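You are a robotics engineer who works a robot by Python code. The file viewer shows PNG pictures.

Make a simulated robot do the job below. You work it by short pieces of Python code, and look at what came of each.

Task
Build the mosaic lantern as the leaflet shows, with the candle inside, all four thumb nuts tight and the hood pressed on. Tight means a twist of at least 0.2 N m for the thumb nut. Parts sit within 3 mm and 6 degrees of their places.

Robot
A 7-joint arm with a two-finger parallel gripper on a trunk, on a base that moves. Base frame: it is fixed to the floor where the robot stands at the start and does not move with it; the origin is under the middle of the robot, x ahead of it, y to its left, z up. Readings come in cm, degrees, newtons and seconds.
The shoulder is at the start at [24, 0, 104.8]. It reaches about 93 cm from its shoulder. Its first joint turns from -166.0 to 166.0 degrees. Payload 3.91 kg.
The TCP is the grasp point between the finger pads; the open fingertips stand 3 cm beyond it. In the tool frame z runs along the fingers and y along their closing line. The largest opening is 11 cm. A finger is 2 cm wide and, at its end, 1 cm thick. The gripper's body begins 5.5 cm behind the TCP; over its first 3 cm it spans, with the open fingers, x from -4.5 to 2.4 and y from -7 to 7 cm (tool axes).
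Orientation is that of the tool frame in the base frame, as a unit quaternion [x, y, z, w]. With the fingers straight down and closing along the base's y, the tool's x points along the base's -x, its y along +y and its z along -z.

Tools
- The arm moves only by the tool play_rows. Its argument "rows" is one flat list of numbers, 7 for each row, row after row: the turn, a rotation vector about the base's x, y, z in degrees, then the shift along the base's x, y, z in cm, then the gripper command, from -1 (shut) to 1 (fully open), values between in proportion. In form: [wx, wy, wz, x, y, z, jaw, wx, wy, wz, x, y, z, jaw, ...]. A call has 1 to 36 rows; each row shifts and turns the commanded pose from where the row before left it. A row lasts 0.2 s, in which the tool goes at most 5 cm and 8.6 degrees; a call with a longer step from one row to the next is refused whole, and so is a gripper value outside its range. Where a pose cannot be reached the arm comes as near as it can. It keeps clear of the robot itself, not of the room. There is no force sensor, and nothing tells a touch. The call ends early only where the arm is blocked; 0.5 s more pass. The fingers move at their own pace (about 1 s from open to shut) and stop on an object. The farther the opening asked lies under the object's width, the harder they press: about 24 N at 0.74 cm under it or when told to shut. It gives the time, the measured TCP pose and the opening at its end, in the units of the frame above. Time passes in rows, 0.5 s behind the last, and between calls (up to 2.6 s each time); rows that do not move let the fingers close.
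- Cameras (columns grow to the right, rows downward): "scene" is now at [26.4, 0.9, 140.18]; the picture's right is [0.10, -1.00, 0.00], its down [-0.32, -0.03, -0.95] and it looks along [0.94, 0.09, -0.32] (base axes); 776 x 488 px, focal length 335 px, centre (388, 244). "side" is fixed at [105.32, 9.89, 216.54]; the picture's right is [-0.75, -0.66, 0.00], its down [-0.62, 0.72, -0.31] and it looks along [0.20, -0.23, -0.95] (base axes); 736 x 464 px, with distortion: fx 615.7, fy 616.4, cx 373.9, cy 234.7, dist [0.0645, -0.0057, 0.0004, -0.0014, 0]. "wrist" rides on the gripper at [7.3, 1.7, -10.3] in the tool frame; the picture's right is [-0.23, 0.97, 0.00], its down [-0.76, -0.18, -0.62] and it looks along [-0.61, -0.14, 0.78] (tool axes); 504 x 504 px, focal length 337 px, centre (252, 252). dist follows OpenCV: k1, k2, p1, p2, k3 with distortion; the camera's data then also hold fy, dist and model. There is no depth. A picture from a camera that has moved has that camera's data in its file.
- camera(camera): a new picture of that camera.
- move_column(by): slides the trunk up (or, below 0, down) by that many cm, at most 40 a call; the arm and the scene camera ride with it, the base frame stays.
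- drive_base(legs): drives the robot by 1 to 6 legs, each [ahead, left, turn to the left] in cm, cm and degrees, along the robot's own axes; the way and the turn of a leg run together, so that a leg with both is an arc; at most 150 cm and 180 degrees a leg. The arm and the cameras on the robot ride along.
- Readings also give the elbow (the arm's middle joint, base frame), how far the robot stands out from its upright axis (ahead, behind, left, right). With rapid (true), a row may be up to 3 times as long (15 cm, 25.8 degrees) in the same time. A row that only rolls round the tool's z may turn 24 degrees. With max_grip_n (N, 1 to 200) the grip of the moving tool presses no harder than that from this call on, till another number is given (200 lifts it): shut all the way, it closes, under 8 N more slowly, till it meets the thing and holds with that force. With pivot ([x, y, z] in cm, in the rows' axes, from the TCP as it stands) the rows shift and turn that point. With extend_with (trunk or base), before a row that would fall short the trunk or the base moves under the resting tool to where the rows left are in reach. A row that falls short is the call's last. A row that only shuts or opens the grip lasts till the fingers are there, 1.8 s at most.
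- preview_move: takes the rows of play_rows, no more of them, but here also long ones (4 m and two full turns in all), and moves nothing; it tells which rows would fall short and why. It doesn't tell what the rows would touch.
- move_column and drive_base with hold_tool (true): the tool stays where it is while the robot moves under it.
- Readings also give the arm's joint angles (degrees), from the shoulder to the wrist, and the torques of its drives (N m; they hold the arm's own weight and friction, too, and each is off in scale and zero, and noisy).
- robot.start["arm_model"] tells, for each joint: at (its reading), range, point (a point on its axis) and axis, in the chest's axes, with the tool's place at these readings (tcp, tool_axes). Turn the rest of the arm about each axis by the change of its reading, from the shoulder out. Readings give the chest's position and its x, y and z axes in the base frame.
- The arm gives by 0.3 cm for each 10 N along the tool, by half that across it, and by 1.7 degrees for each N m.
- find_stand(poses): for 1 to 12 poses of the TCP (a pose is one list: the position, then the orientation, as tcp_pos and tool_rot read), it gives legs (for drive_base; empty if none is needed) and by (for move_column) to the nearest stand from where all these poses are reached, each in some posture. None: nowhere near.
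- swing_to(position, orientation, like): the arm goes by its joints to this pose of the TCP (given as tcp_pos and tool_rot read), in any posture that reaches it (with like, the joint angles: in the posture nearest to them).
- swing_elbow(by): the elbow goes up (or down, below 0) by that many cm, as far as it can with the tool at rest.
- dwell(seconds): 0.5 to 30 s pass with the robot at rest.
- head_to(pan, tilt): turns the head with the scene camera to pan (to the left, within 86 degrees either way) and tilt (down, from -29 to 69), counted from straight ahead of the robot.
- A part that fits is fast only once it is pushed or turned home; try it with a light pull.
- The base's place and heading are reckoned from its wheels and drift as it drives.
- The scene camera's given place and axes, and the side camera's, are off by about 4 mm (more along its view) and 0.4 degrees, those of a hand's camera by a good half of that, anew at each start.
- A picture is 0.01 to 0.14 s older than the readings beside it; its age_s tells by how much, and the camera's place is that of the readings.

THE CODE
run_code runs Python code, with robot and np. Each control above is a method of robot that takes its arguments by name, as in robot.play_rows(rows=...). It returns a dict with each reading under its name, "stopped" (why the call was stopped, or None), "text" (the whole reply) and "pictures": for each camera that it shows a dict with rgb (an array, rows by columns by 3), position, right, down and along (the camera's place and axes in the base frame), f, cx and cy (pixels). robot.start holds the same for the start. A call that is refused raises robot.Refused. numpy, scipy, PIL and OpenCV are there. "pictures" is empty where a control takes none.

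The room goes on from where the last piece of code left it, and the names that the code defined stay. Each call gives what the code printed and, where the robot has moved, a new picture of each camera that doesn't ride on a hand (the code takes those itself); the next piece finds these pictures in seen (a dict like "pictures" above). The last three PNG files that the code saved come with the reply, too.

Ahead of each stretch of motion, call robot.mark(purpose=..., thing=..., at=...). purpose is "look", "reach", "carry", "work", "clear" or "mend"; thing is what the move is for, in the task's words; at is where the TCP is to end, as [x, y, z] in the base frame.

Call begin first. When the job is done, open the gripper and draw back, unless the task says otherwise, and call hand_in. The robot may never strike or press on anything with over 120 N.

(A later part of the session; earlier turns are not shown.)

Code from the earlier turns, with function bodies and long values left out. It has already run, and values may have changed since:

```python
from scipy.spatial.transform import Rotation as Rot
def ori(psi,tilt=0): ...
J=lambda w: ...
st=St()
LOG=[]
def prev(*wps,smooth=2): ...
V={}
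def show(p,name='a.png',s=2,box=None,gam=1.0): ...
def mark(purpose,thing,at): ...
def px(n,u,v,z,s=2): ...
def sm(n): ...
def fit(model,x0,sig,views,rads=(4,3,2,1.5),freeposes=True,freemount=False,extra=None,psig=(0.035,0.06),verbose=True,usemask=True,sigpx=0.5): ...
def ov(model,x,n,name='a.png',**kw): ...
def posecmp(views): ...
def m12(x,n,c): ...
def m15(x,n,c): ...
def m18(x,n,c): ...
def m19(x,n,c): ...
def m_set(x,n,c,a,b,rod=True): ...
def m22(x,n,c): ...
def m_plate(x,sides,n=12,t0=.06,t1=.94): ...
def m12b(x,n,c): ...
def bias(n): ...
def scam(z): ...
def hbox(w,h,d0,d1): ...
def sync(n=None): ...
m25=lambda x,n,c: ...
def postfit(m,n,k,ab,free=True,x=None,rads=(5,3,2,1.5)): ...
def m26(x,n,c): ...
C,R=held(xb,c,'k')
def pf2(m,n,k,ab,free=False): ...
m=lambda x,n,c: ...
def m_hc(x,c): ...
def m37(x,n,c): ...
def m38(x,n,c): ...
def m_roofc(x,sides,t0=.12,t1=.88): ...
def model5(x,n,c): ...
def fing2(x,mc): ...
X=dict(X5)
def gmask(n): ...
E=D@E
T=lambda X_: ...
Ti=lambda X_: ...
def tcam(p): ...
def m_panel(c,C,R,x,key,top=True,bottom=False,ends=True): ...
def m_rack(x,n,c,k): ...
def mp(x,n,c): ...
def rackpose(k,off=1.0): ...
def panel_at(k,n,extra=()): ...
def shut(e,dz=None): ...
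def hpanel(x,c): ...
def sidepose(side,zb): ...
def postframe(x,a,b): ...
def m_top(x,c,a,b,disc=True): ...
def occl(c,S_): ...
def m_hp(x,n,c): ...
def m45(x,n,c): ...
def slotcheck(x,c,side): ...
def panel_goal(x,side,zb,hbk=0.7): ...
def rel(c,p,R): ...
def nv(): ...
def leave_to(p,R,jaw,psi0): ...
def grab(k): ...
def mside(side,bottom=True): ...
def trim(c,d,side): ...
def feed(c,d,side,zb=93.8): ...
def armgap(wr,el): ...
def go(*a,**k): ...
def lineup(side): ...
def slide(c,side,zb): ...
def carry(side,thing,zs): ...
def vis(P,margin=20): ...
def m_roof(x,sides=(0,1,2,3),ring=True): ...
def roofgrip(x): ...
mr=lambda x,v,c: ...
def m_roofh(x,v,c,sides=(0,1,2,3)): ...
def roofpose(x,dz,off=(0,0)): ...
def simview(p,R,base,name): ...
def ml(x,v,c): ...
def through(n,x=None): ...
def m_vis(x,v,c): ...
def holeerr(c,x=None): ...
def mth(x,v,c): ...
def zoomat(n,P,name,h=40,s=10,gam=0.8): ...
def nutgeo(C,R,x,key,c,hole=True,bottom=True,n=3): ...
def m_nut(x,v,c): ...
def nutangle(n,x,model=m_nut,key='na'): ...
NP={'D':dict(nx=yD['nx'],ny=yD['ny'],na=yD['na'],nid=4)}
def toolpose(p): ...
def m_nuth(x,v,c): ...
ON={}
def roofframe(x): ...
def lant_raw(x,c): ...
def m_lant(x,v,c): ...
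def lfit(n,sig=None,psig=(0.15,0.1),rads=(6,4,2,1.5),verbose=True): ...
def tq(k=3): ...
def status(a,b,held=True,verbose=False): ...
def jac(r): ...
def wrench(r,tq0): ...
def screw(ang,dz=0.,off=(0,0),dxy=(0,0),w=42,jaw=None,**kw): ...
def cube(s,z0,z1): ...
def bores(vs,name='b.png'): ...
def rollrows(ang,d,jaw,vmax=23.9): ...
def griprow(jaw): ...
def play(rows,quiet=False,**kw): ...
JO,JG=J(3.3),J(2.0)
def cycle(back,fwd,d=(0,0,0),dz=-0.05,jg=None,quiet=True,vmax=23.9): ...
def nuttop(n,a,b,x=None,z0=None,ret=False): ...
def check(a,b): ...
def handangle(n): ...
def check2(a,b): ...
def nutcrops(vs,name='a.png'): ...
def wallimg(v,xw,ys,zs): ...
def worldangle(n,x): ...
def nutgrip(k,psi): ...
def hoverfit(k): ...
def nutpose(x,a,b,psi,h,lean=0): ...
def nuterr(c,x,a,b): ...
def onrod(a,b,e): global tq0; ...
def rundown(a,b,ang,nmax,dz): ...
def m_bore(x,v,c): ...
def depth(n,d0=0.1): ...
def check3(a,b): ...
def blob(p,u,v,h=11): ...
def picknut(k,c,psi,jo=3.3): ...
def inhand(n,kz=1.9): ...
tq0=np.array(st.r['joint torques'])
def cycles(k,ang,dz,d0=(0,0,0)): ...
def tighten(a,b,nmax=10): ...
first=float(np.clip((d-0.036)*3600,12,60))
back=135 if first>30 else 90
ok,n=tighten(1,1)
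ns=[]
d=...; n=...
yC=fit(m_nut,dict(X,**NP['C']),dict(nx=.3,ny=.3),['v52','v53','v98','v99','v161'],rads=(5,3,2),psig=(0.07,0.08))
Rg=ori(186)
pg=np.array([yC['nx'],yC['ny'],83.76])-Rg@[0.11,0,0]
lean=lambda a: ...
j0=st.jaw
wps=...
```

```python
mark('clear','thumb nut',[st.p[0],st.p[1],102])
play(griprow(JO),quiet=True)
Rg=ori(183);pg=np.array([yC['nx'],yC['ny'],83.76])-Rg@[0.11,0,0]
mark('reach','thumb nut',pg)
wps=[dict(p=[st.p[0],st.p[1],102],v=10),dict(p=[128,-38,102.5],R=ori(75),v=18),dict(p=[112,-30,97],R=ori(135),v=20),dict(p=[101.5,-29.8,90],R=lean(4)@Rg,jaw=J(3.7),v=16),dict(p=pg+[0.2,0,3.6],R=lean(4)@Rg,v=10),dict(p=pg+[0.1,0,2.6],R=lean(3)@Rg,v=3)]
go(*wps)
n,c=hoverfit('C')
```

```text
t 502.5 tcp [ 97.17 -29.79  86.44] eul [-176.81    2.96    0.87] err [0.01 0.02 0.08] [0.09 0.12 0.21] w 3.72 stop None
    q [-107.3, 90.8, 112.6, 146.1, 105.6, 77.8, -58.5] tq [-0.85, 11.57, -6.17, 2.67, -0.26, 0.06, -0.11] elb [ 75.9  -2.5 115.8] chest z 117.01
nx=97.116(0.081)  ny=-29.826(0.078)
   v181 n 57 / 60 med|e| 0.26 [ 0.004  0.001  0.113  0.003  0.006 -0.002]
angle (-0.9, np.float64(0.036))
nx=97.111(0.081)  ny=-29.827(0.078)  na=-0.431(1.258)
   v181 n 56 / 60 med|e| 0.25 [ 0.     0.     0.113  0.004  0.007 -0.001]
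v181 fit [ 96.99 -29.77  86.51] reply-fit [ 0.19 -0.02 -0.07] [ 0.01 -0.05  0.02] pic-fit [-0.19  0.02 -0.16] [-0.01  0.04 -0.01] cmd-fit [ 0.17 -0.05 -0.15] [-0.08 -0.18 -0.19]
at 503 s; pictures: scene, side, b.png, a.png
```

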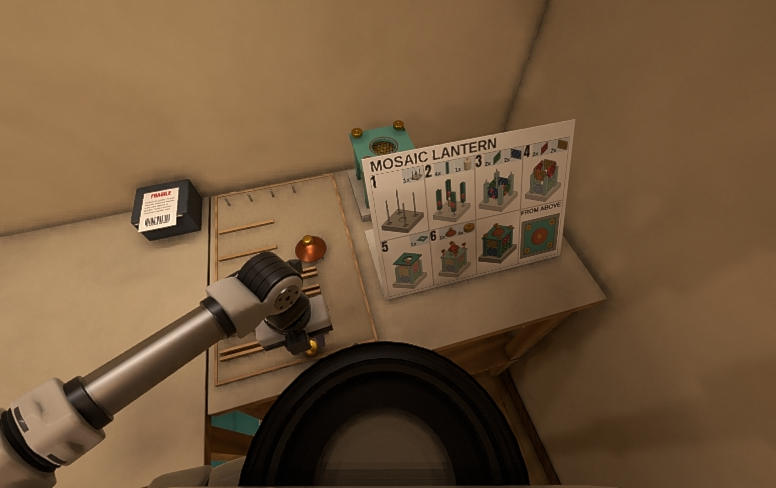

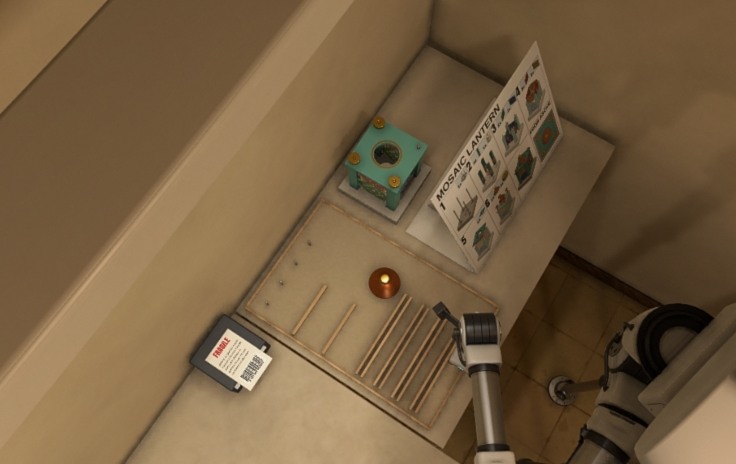

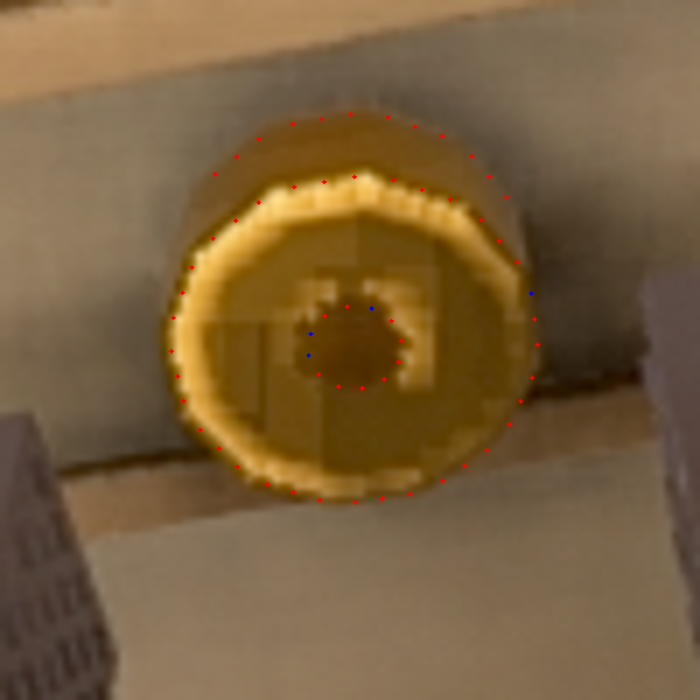

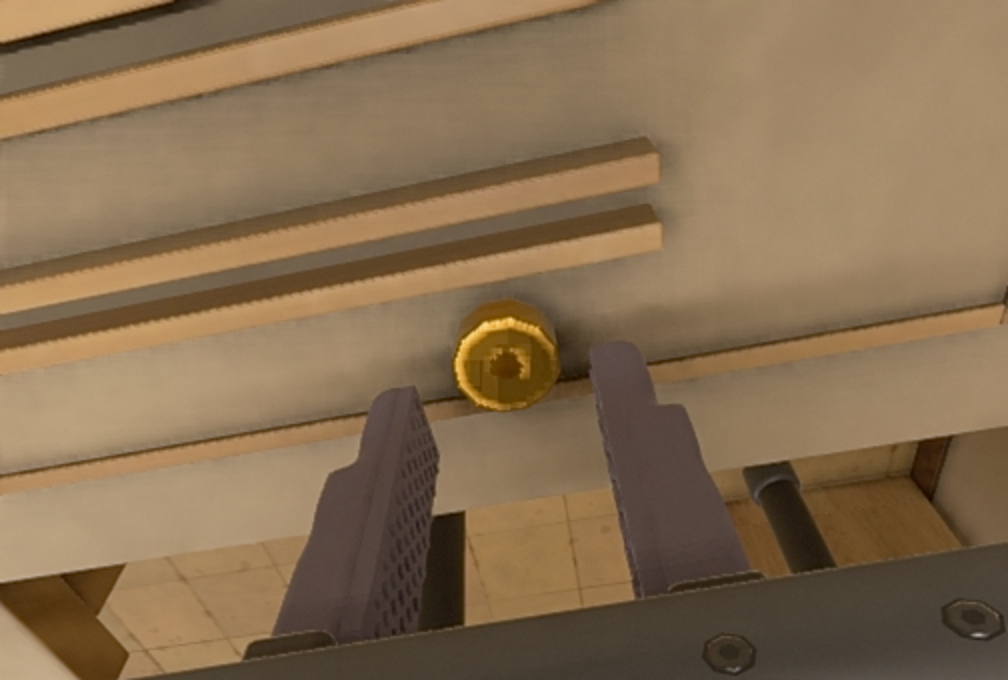

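```python
Rg=ori(189);pg=np.array([97.16,-29.82,83.76])-Rg@[0.11,0,0];off=np.array([0.15,-0.04,0.02])
wps=[dict(p=pg+off,R=Rg,jaw=J(3.3),v=4)]
prev(*wps);go(*wps,quiet=True)
go(dict(jaw=J(2.55),hold=0.3),dict(jaw=-1,hold=0.2),dict(hold=0.3),smooth=1)
n=nv();k=inhand(n);X.update(k);show(V[n],'a.png',5,(180,140,340,280),0.7)
p,R=nutpose(X,-1,-1,275,0.5,0);print(p)
wps=[dict(p=st.p+[0.15,0,2.4],R=lean(3)@Rg,v=6),dict(p=[102,-29.8,90],R=lean(3)@ori(195),v=14),dict(p=[116,-32,100.5],R=ori(232),v=18),dict(p=[128.5,-43,103],R=ori(262),v=18),dict(p=p+[0,1.0,1.6],R=R,v=16),dict(p=p+[0,0,0.6],v=3),dict(p=p,v=2)]
prev(*wps)
```

```text
5 every row is in reach
t 505.6 tcp [ 97.08 -29.61  84.07] eul [-171.02   -0.     -0.81] err [-0.12  0.27  0.29] [ 0.8   0.12 -0.02] w 2.48 stop None
    q [-107.4, 88.3, 117.5, 146.2, 114.6, 77.4, -66.3] tq [0.79, 7.65, -3.04, 2.65, -0.34, -1.38, -0.23] elb [ 75.4  -2.4 114.1] chest z 117.03
[(np.float64(0.4483562562176652), {'kx': 0.263, 'ky': 0.04, 'kz': 1.982, 'kc': -9.085}), (np.float64(0.4267107653678543), {'kx': 0.277, 'ky': 0.037, 'kz': 1.972, 'kc': 7.94})]
[128.568 -59.535 100.601]
24 every row is in reach
at 506 s; pictures: scene, side, a.png
```

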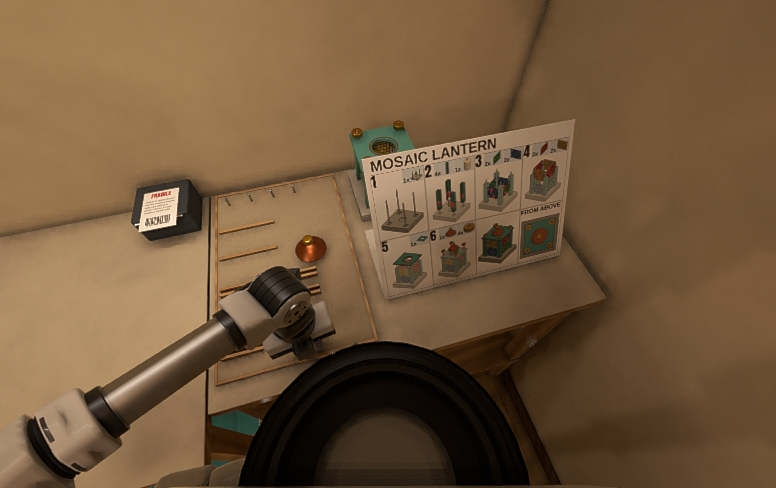

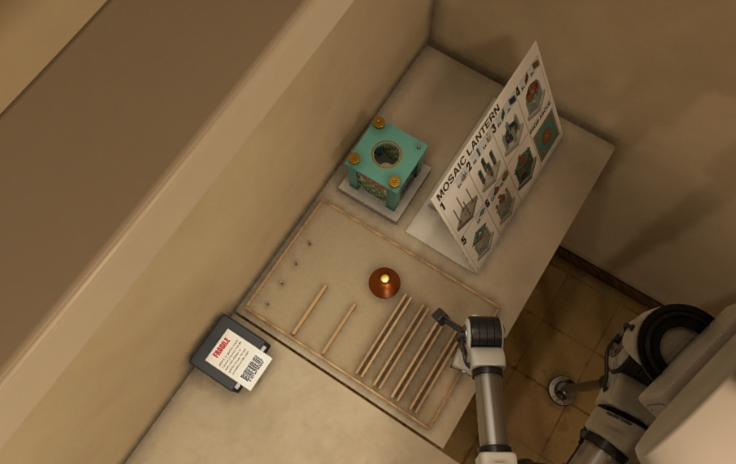

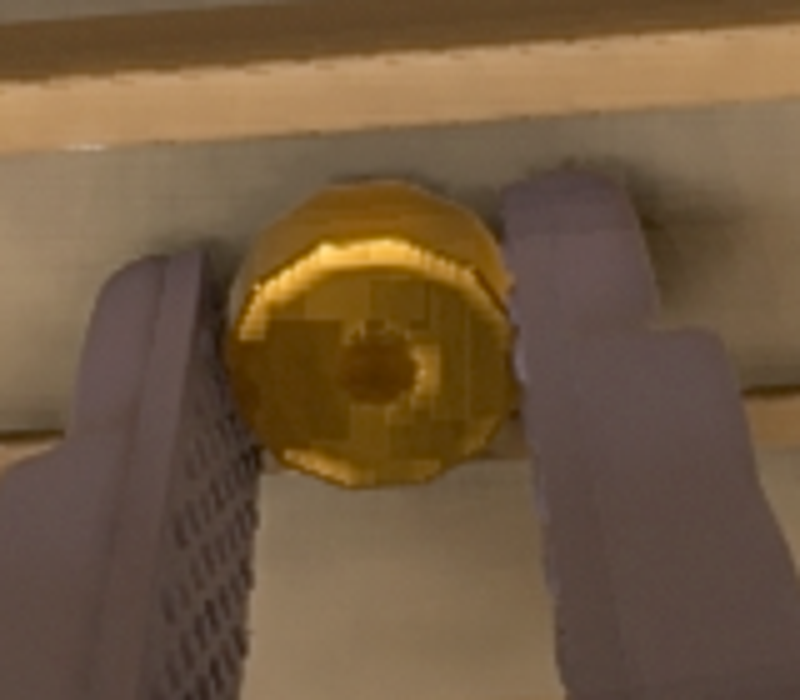

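```python
tqh=np.array([l[2]['joint torques'] for l in LOG[-3:]]);print(tqh,[ (T(l[2]['tcp_pos']).round(2),l[2]['grip_width']) for l in LOG[-3:]])
b0=np.array([-0.65,11.2,-6.1,3.0,-0.2,0.06,-0.17])
print(wrench(LOG[-2][2],b0),wrench(st.r,b0))
show(V[n],'a.png',2.5,(0,0,504,340),0.7);show(seen['side'],'b.png',8,(410,290,530,410),0.7);show(seen['scene'],'c.png',8,(230,260,350,380),0.6)
```

```text
[[-0.85 11.57 -6.17  2.67 -0.26  0.06 -0.11]
 [-0.1   9.29 -2.54  1.48 -0.08 -0.19 -0.24]
 [ 0.79  7.65 -3.04  2.65 -0.34 -1.38 -0.23]] [(array([ 97.17, -29.79,  86.44]), 3.72), (array([ 97.13, -29.81,  84.11]), 3.35), (array([ 97.08, -29.61,  84.07]), 2.48)]
(array([  0.86,  -1.32, -15.86,   0.14,  -0.05,   0.06]), array([0.64, 0.58, 1.47, 0.13, 0.14, 0.03])) (array([  2.48,  -5.73, -15.89,   0.06,  -0.07,   0.05]), array([0.64, 0.58, 1.47, 0.13, 0.14, 0.03]))
at 506 s; pictures: a.png, b.png, c.png
```

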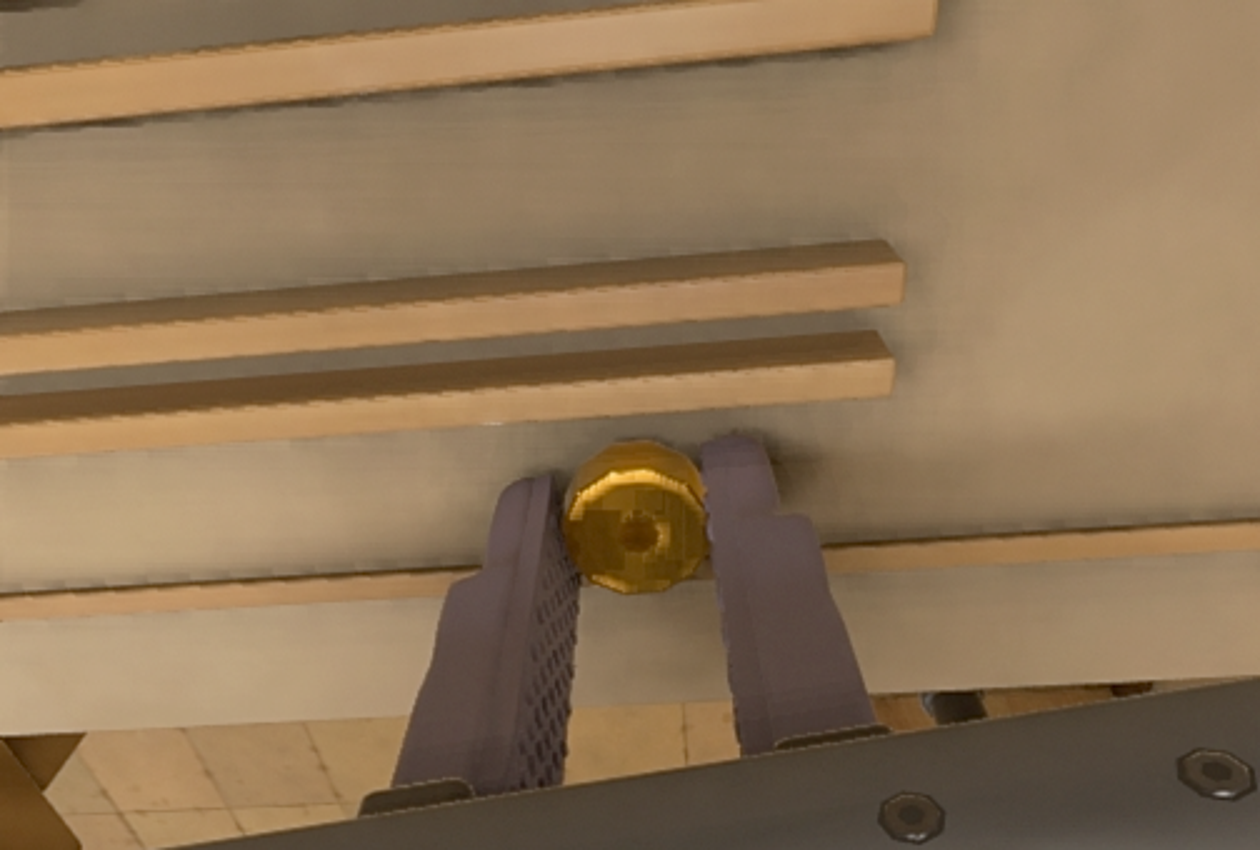

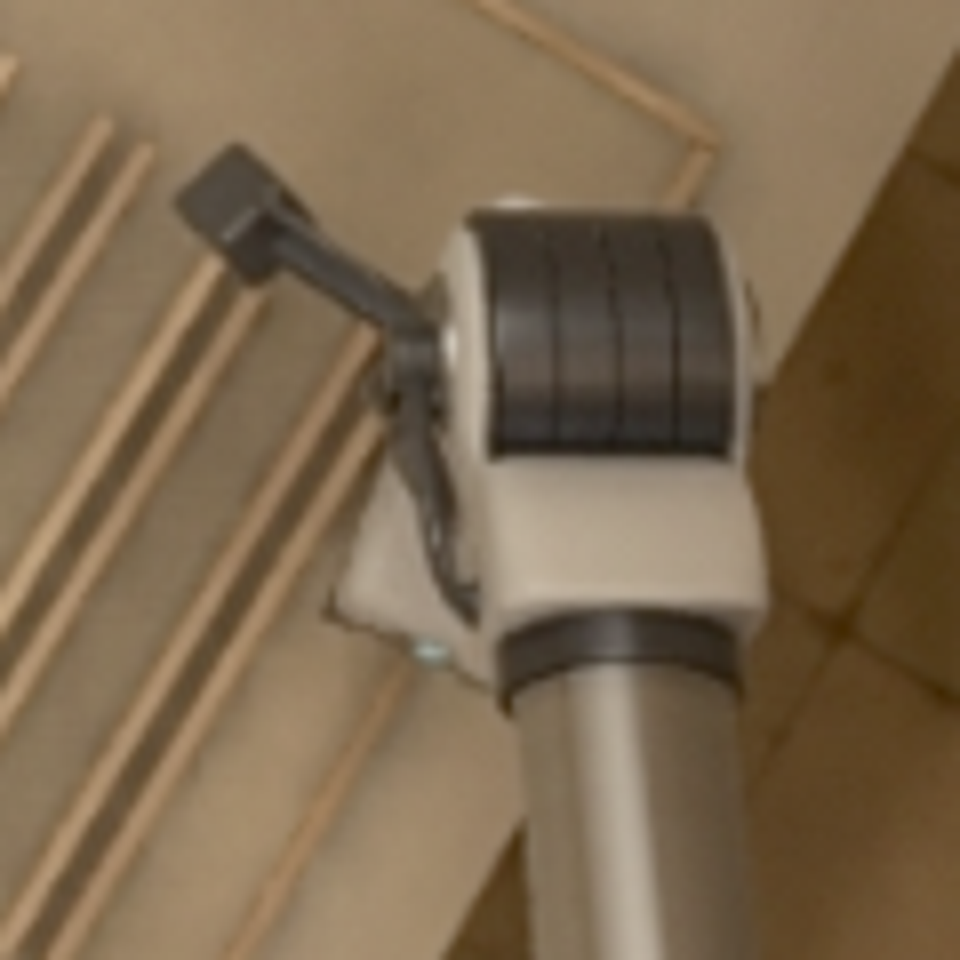

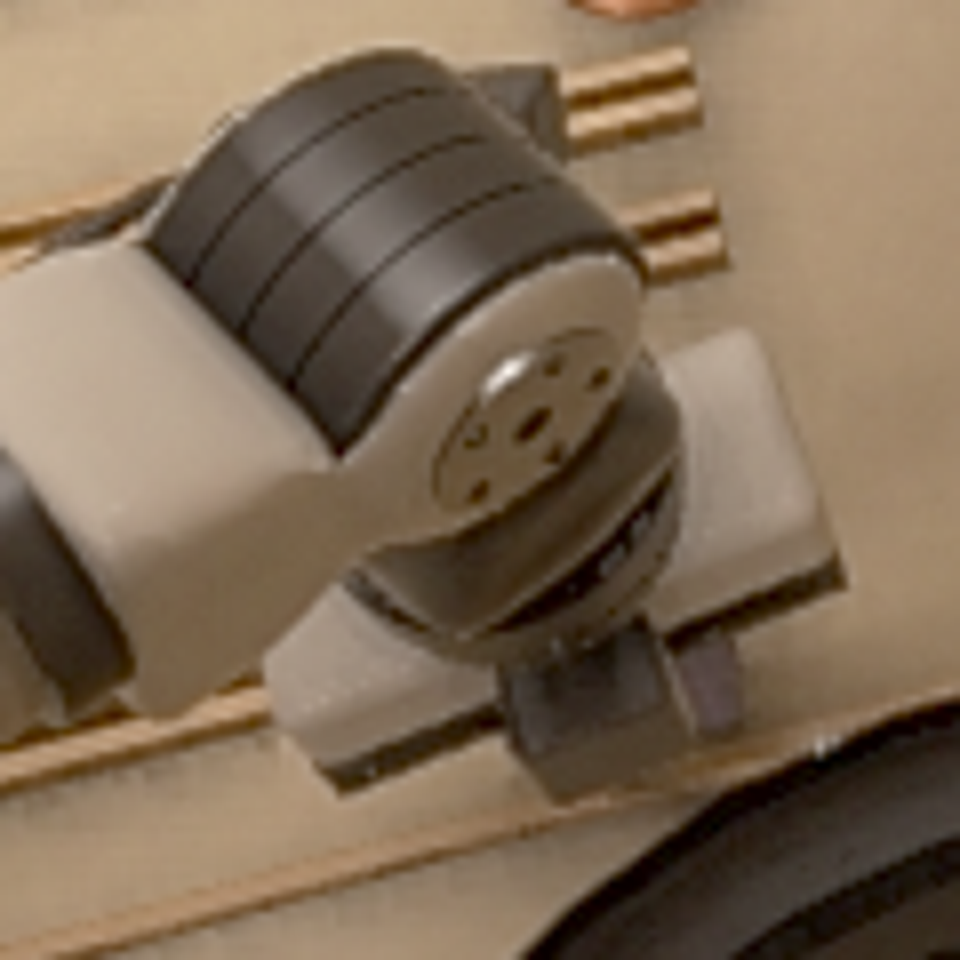

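```python
mark('carry','thumb nut',p-[0,0,1.4])
go(dict(p=st.p+[0.03,0,0.7],R=lean(0.5)@Rg,v=2),dict(p=st.p+[0.15,0,2.4],R=lean(3)@Rg,v=5))
n=nv();k=inhand(n,2.15);show(V[n],'a.png',5,(180,140,340,280),0.7)
kk=fit(m_nuth,dict(X,**k),dict(kx=.3,ky=.2,kz=0.3,ka=5,kb=5,kc=4),[n],rads=(3,2,1.5),freeposes=False);ov(m_nuth,kk,n,'b.png',s=8,box=(200,150,310,260))
```

```text
t 507.0 tcp [ 97.32 -29.84  86.08] eul [-171.04    2.68    0.88] err [-0.03  0.03 -0.1 ] [-0.18 -0.28 -0.01] w 2.46 stop None
    q [-107.6, 89.9, 112.9, 145.8, 106.4, 77.9, -63.9] tq [-1.29, 10.93, -6.17, 2.54, -0.19, 0.02, -0.12] elb [ 75.9  -2.7 115.5] chest z 117.06
[(np.float64(0.4401161071476411), {'kx': 0.191, 'ky': 0.013, 'kz': 2.156, 'kc': -7.658}), (np.float64(0.43995291047769053), {'kx': 0.192, 'ky': 0.005, 'kz': 2.139, 'kc': 7.081})]
kx=0.329(0.031)  ky=0.058(0.010)  kz=1.894(0.056)  ka=-1.631(0.924)  kb=3.578(0.641)  kc=1.738(1.546)
   v183 n 48 / 60 med|e| 0.27
at 507 s; pictures: scene, side, a.png, b.png
```

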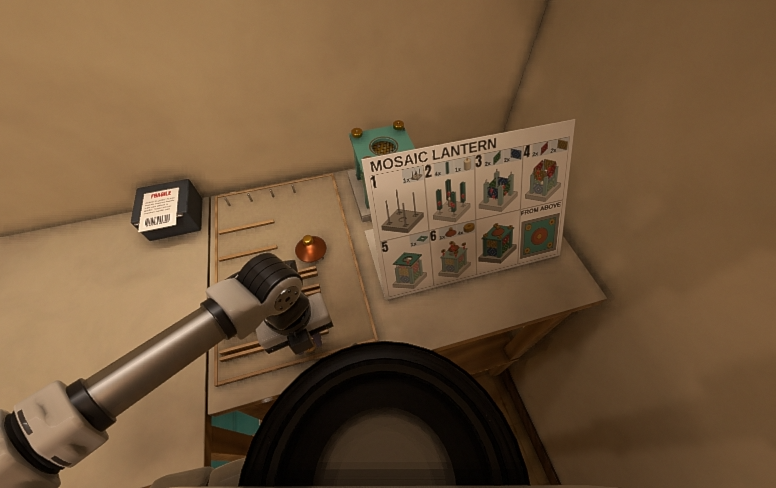

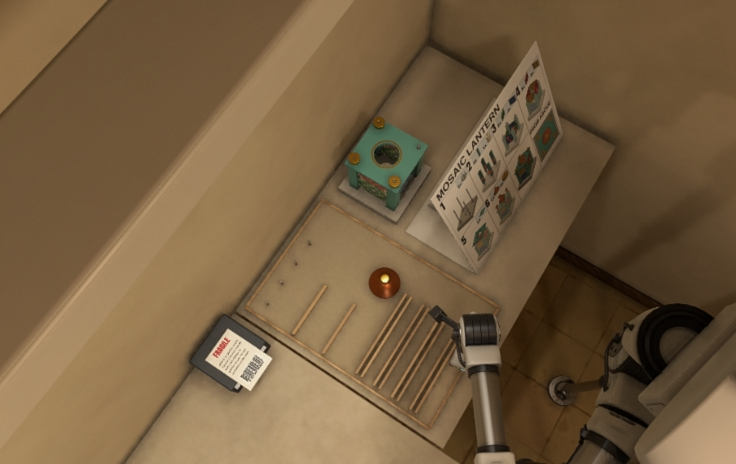

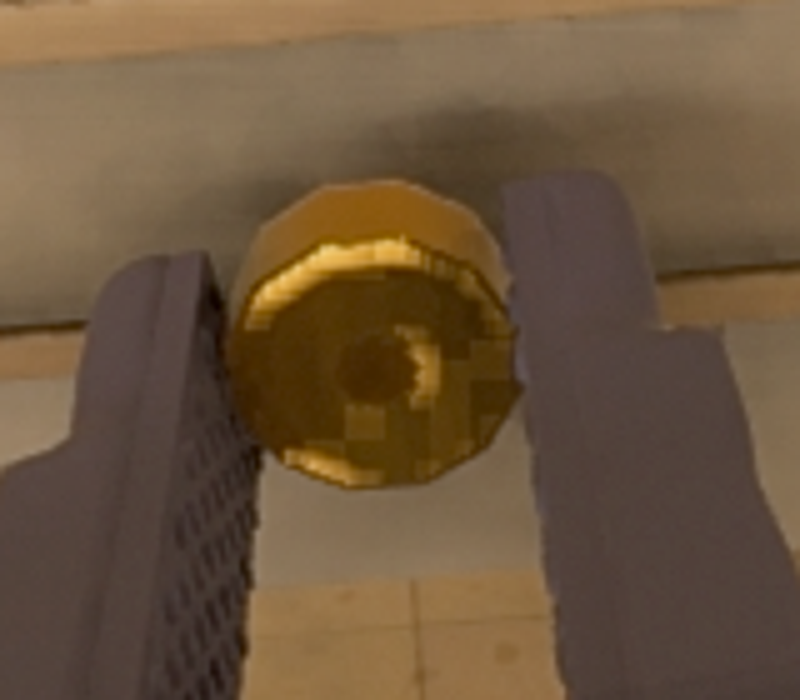

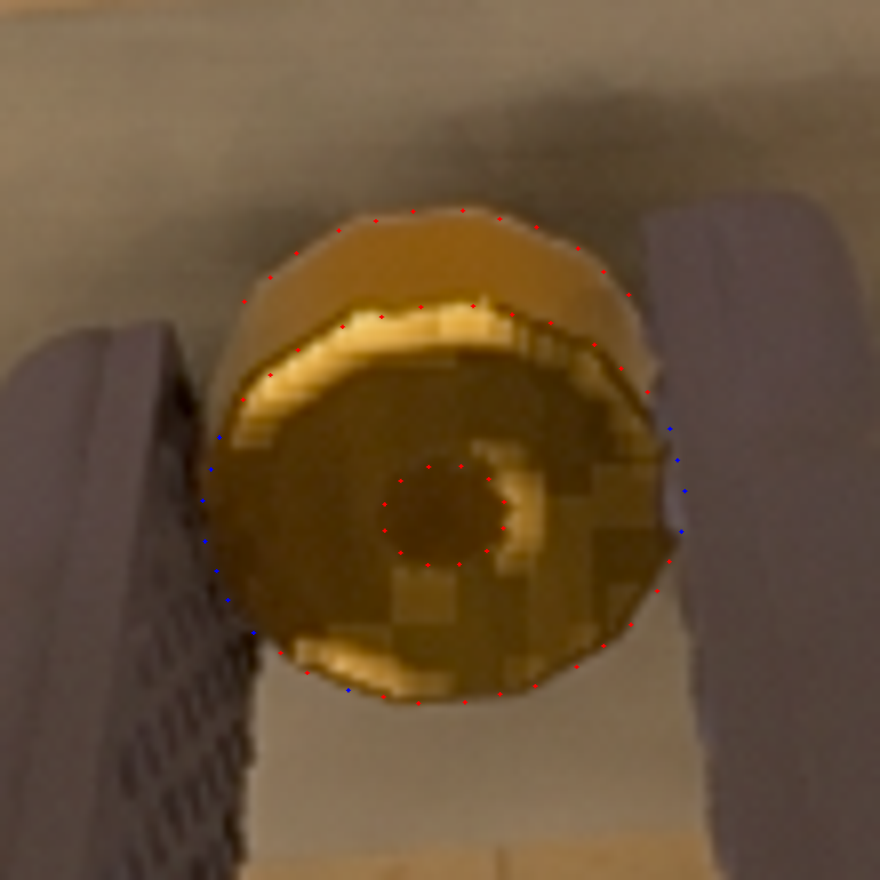

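```python
X.update(kx=0.19,ky=0.013,kz=2.15,kc=-9)
p,R=nutpose(X,-1,-1,275,0.55,0);p=p+[0.12,0.02,0];print(p)
wps=[dict(p=[102,-29.8,90],R=lean(3)@ori(195),v=14),dict(p=[116,-32,100.5],R=ori(232),v=18),dict(p=[128.5,-43,103.2],R=ori(262),v=18),dict(p=p+[0,1.0,1.6],R=R,v=16),dict(p=p+[0,0,0.6],v=3),dict(p=p,v=2)]
go(*wps)
n=nv();k=inhand(n,2.15)
kk=fit(m_nuth,dict(X,kc=-9),dict(kx=.3,ky=.2,kz=0.3,ka=3,kb=3,kc=3),[n],rads=(3,2,1.5),freeposes=False);ov(m_nuth,kk,n,'b.png',s=8,box=(200,140,310,260))
y,c=lfit(n,dict(bx=.1,by=.1,byaw=.3,ox=.03,oy=.03,oa=.15),psig=(0.08,0.08));posecmp([n]);e=nuterr(c,y,-1,-1);print('nut err',e);ov(m_lant,y,n,'a.png',s=2.5)
```

```text
[128.705 -59.426 100.829]
t 511.7 tcp [128.58 -59.28 100.63] eul [-84.58  -0.16   0.02] err [-0.13  0.15 -0.2 ] [ 0.16 -0.    0.42] w 2.46 stop None
    q [-35.8, 98.6, 93.5, 83.2, 81.1, 87.7, -157.4] tq [-0.29, 17.94, -9.46, -1.13, -0.09, 0.05, -0.18] elb [108.7 -29.3 122.2] chest z 117.07
[(np.float64(0.24065191295388935), {'kx': 0.184, 'ky': -0.001, 'kz': 2.186, 'kc': -7.795}), (np.float64(0.31366824246667147), {'kx': 0.19, 'ky': -0.001, 'kz': 2.175, 'kc': 8.501})]
kx=0.155(0.030)  ky=-0.008(0.009)  kz=2.179(0.053)  ka=0.531(0.872)  kb=3.452(0.616)  kc=-8.254(1.468)
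   v184 n 54 / 60 med|e| 0.29 
bx=133.473(0.065)  by=-54.056(0.066)  byaw=1.397(0.181)  ox=-0.059(0.029)  oy=0.080(0.029)  oa=-0.061(0.138)
   v184 n 38 / 78 med|e| 0.11 [-0.009 -0.053  0.017 -0.022 -0.002 -0.006]
v184 fit [128.59 -59.45 100.66] reply-fit [-0.01  0.18 -0.03] [0.06 0.09 0.04] pic-fit [ 0.02 -0.07 -0.  ] [-0.01 -0.08 -0.03] cmd-fit [0.12 0.03 0.17] [-0.11  0.09 -0.38]
nut err [-0.011 -0.081  0.383]
at 512 s; pictures: scene, side, b.png, a.png
```

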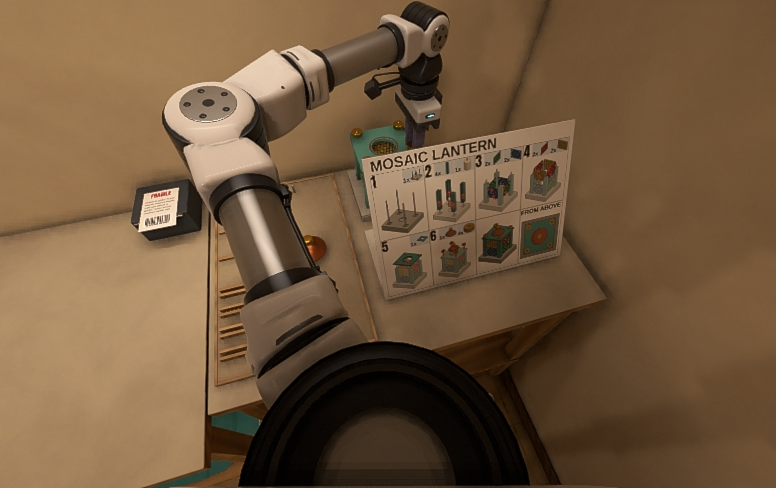

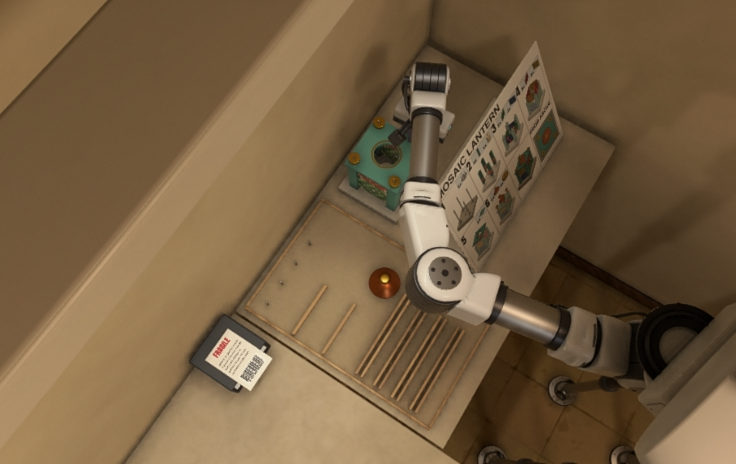

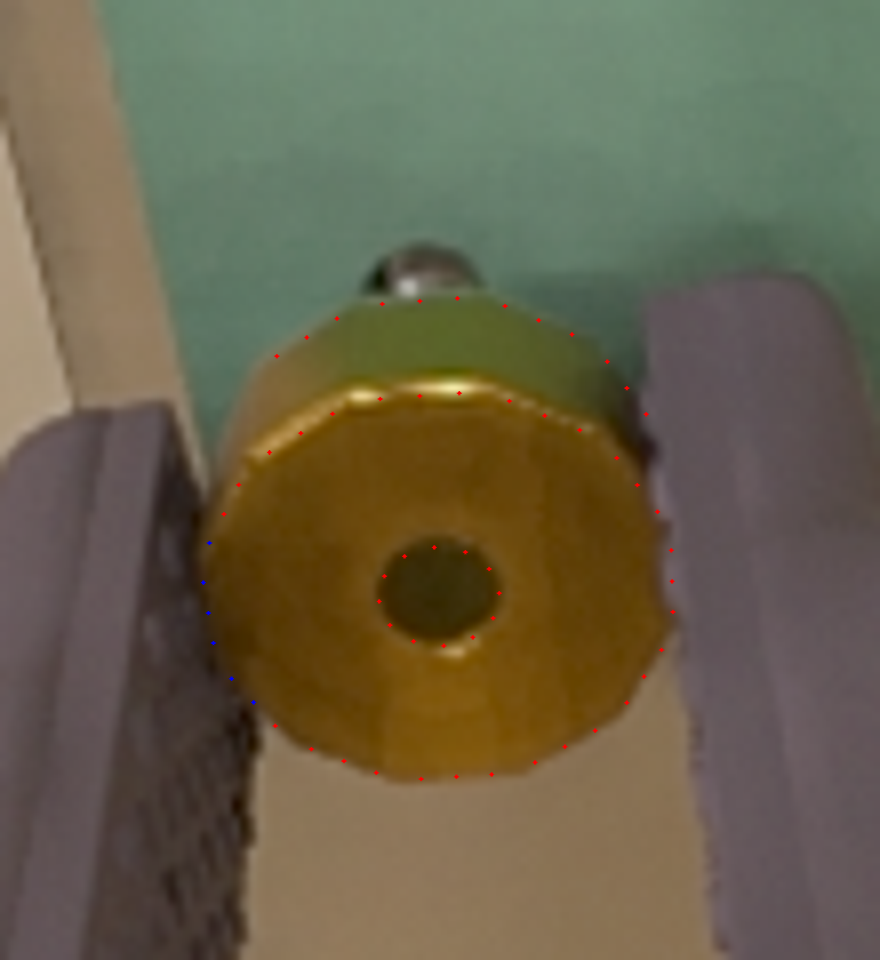

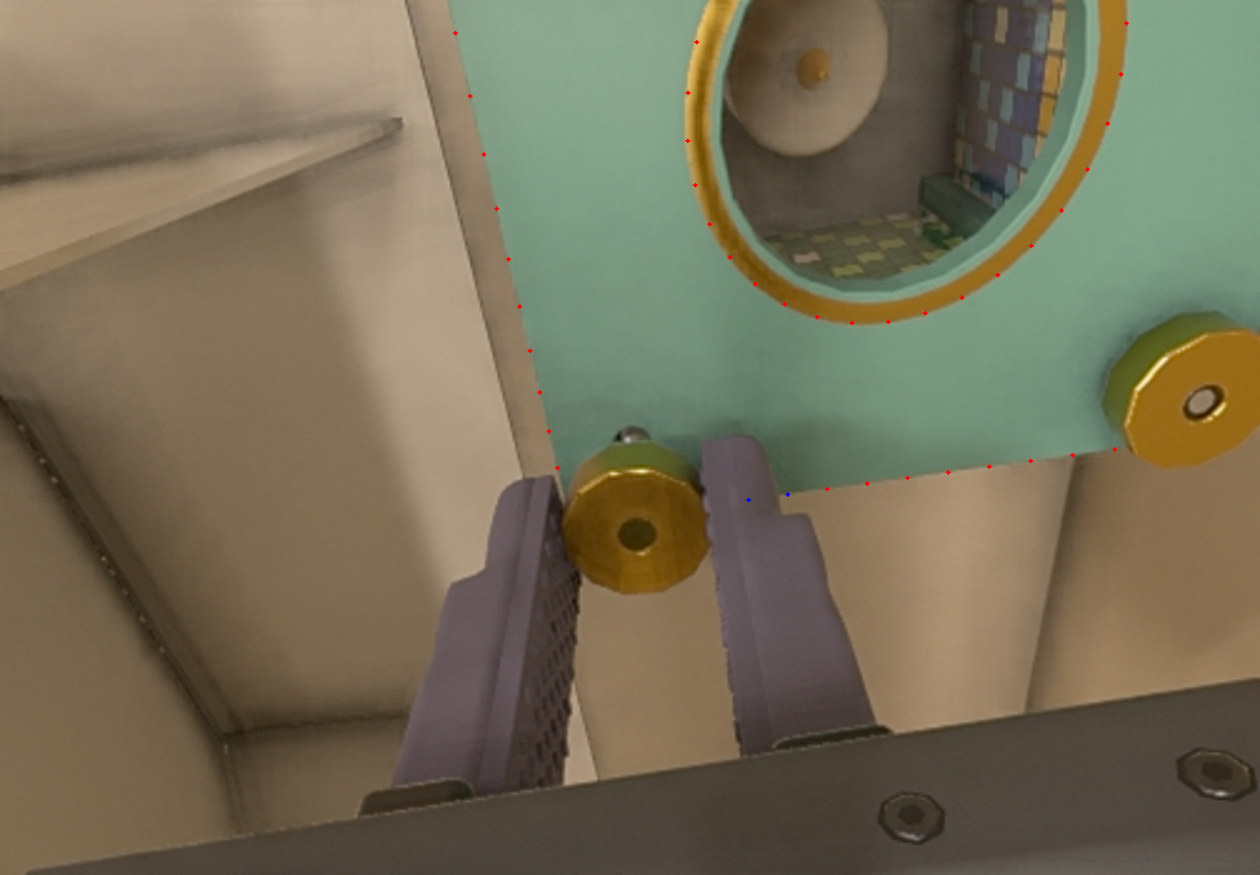

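```python
for v,kz_ in(('v114',1.9),('v139',1.9)): fit(m_nuth,dict(X,kc=-8,kz=kz_,kx=0.15),dict(kx=.3,ky=.2,kz=0.3,ka=3,kb=3,kc=3),[v],rads=(4,3,2,1.5),freeposes=False)
X.update({k_:y[k_] for k_ in('bx','by','byaw','ox','oy','oa')});X.update(kx=0.19,ky=0.0,kz=2.17)
tq0=np.array(st.r['joint torques']);tq0[6]=-0.17
go(dict(p=st.p+[0.0,0.09,-0.2],v=0.6),smooth=1,quiet=True)
n=nv();y,c=lfit(n,verbose=False);e=nuterr(c,y,-1,-1);print(n,'nut-tip',e.round(2),'cmd-fit',(st.p-c['t']).round(2))
if np.hypot(e[0],e[1])<0.1:
    go(dict(p=st.p-[0.7*e[0],0.7*e[1],e[2]+0.4],v=1.2),quiet=True)
    n=nv();y,c=lfit(n,verbose=False);e=nuterr(c,y,-1,-1);F=wrench(st.r,tq0)[0];print(n,'nut-tip',e.round(2),'F',F,'cmd-fit',(st.p-c['t']).round(2))
    if e[2]<-0.2 and F[2]>-4:
        mark('work','thumb nut',st.p-[0,0,1.0])
        go(dict(p=st.p+[-F[0]*0.012,-F[1]*0.012,-(0.92+e[2]+0.3)],v=1.5),quiet=True)
        n=nv();y,c=lfit(n,verbose=False);e=nuterr(c,y,-1,-1);F=wrench(st.r,tq0)[0];print(n,'nut-tip',e.round(2),'F',F,'cmd-fit',(st.p-c['t']).round(2),nuttop(n,-1,-1),st.r['joint angles'])
show(V[n],'a.png',5,(180,140,340,280),0.7)
```

```text
kx=0.183(0.028)  ky=0.002(0.009)  kz=1.877(0.050)  ka=0.182(0.849)  kb=3.873(0.581)  kc=-6.875(1.456)
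   v114 n 48 / 60 med|e| 0.17 
kx=0.052(0.033)  ky=0.014(0.010)  kz=1.883(0.057)  ka=-0.966(0.875)  kb=1.850(0.661)  kc=-6.904(1.550)
   v139 n 48 / 60 med|e| 0.25 
v185 nut-tip [ 0.12 -0.    0.22] cmd-fit [-0.02  0.04  0.11]
at 512 s; pictures: scene, side, a.png
```

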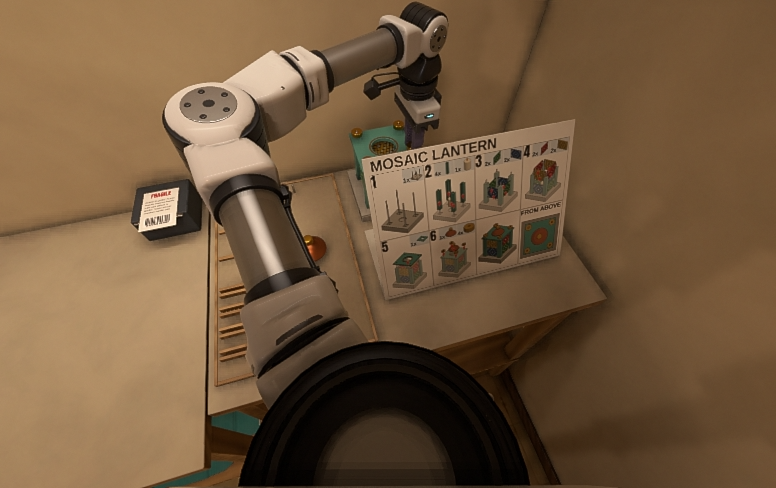

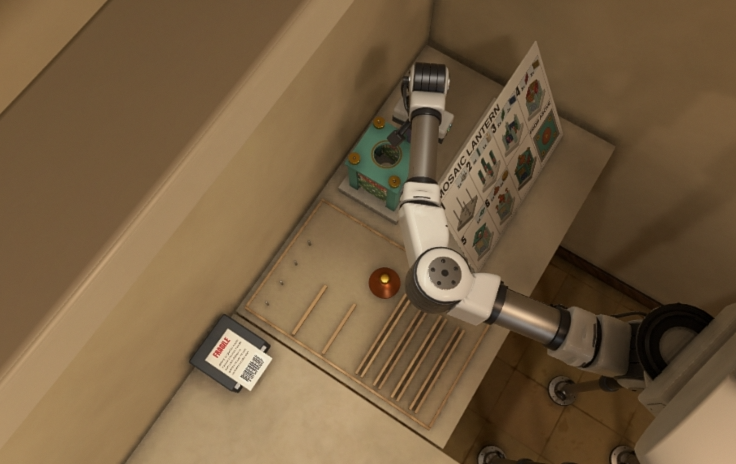

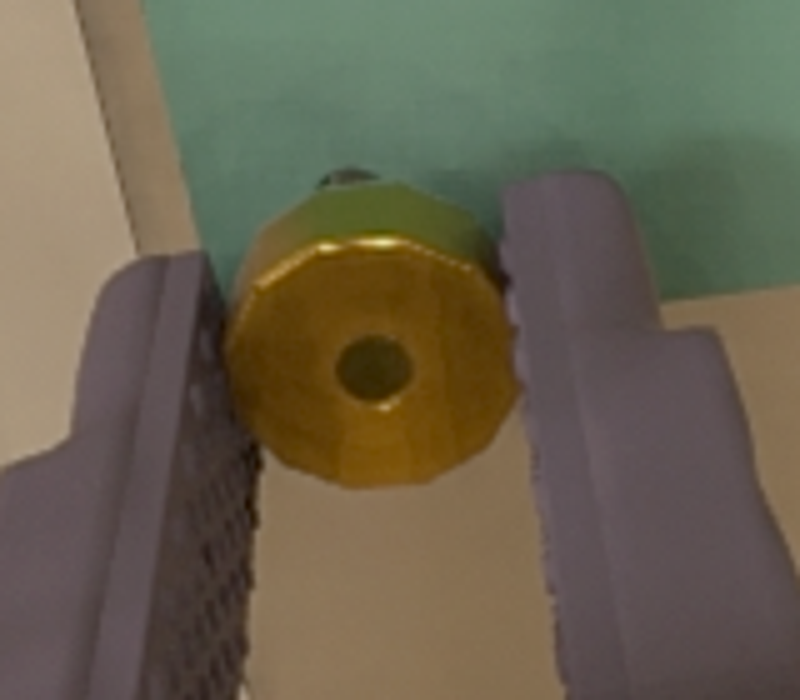

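```python
p1=st.p+[-0.11,0.01,0]
go(dict(p=p1,v=0.6),dict(p=p1-[0,0,0.62],v=1.2),quiet=True)
n=nv();y,c=lfit(n,verbose=False);e=nuterr(c,y,-1,-1);F=wrench(st.r,tq0)[0];print(n,'nut-tip',e.round(2),'F',F,'cmd-fit',(st.p-c['t']).round(2))
if e[2]<-0.2 and F[2]>-4:
    mark('work','thumb nut',st.p-[0,0,1.0])
    go(dict(p=st.p+[-F[0]*0.012,-F[1]*0.012,-(0.92+e[2]+0.3)],v=1.5),quiet=True)
    n=nv();y,c=lfit(n,verbose=False);e=nuterr(c,y,-1,-1);F=wrench(st.r,tq0)[0];print(n,'nut-tip',e.round(2),'F',F,'cmd-fit',(st.p-c['t']).round(2),nuttop(n,-1,-1),st.r['joint angles'],st.r['grip_width'])
show(V[n],'a.png',5,(180,140,340,280),0.7)
```

```text
v186 nut-tip [ 0.03  0.04 -0.43] F [-0.26  0.23 -0.08  0.02 -0.03 -0.03] cmd-fit [-0.04  0.01  0.14]
v187 nut-tip [-0.02 -0.   -0.92] F [ 0.34 -0.13 -5.39 -0.1  -0.05  0.05] cmd-fit [ 0.01  0.04 -0.16] (np.float64(97.1723798072813), np.float64(97.16435495474772), np.float64(0.026747272248059457), array([ 0.199, -0.004,  2.21 ])) [-35.9, 97.7, 94.4, 83.4, 81.9, 86.7, -157.4] 2.45
at 515 s; pictures: scene, side, a.png
```

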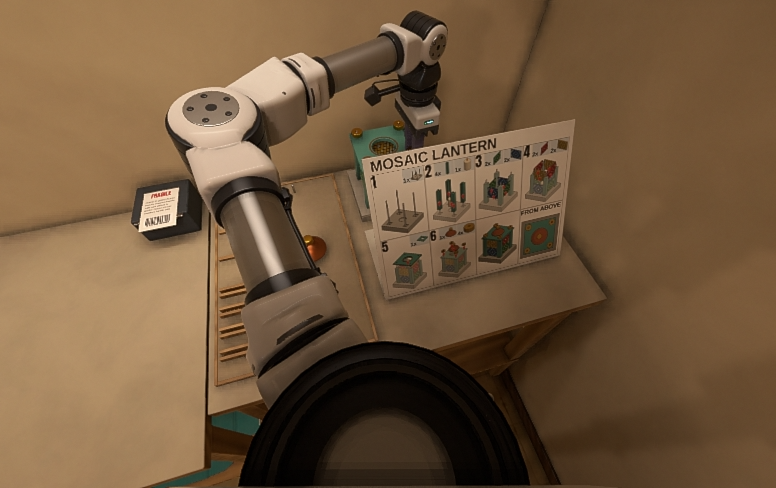

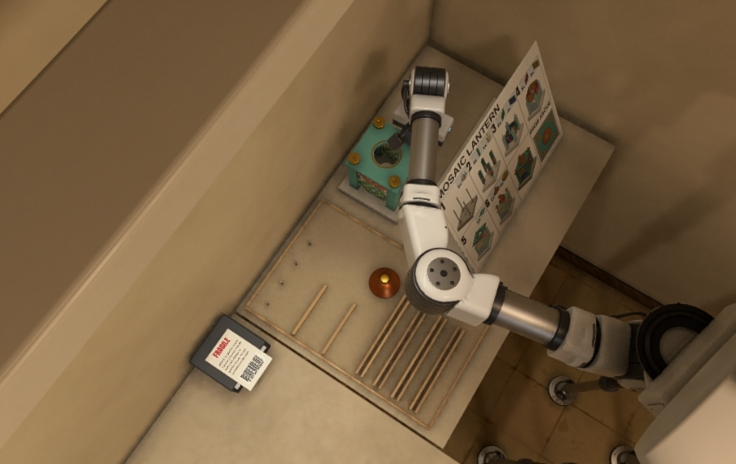

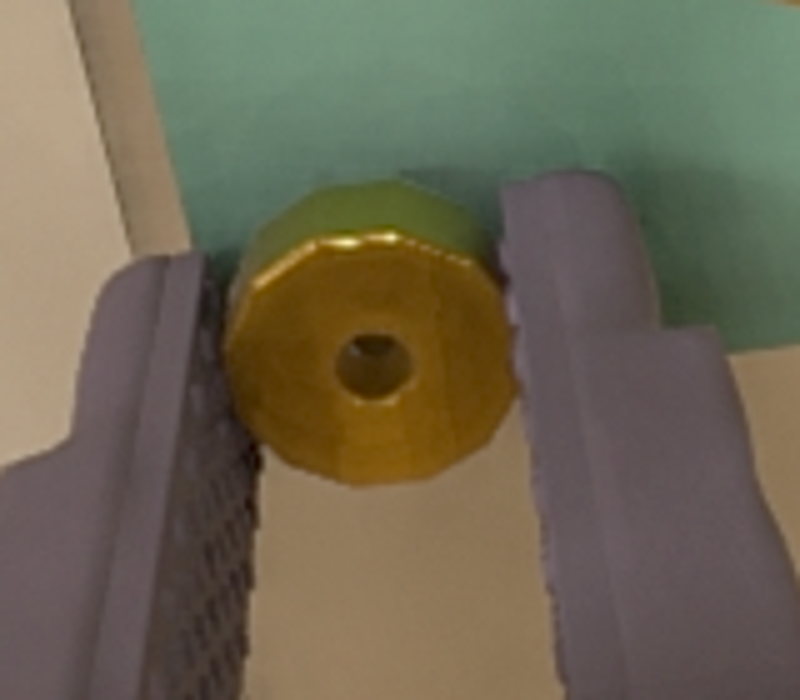

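```python
rows=[];o=np.array([0.08,0,0])
for i in range(3):
    Rn=Rot.from_rotvec(-st.R[:,2]*np.radians(-106.5)).as_matrix()@st.R
    Rm=Rot.from_rotvec(-st.R[:,2]*np.radians(-53)).as_matrix()@st.R
    if i==0: C=st.p+st.R@o
    d=(C-Rm@o)-st.p;d[2]=-0.03
    rows+=rollrows(-106.5,d,-1,vmax=15)
play(rows,quiet=True);top,t7,n,c=check(-1,-1)
back=328 if st.r['grip_width']>2.41 else 315
d=np.r_[(C-st.p)[:2],98.94-st.p[2]];print(back,d)
cycle(back,back,d=d,dz=-0.08);top,t7,n,c=check(-1,-1);print(depth(n,0.26))
show(V[n],'a.png',2,(0,0,504,340),0.7)
```

```text
v188 top 97.10 in hand [0.12 0.   2.12] tool z 99.22 reply-fit [-0.03 -0.    0.1 ] dpsi -0.03 w 2.33 t7 -0.11 j7 162.0 F [ 2.58  3.21 -4.08]
315 [-0.079 -0.013 -0.192]
v189 top 97.01 in hand [-0.    0.01  1.71] tool z 98.72 reply-fit [-0.01  0.05  0.12] dpsi -0.02 w 2.39 t7 -0.22 j7 162.0 F [ 1.76 -0.52  0.2 ]
0.245
at 528 s; pictures: scene, side, a.png
```

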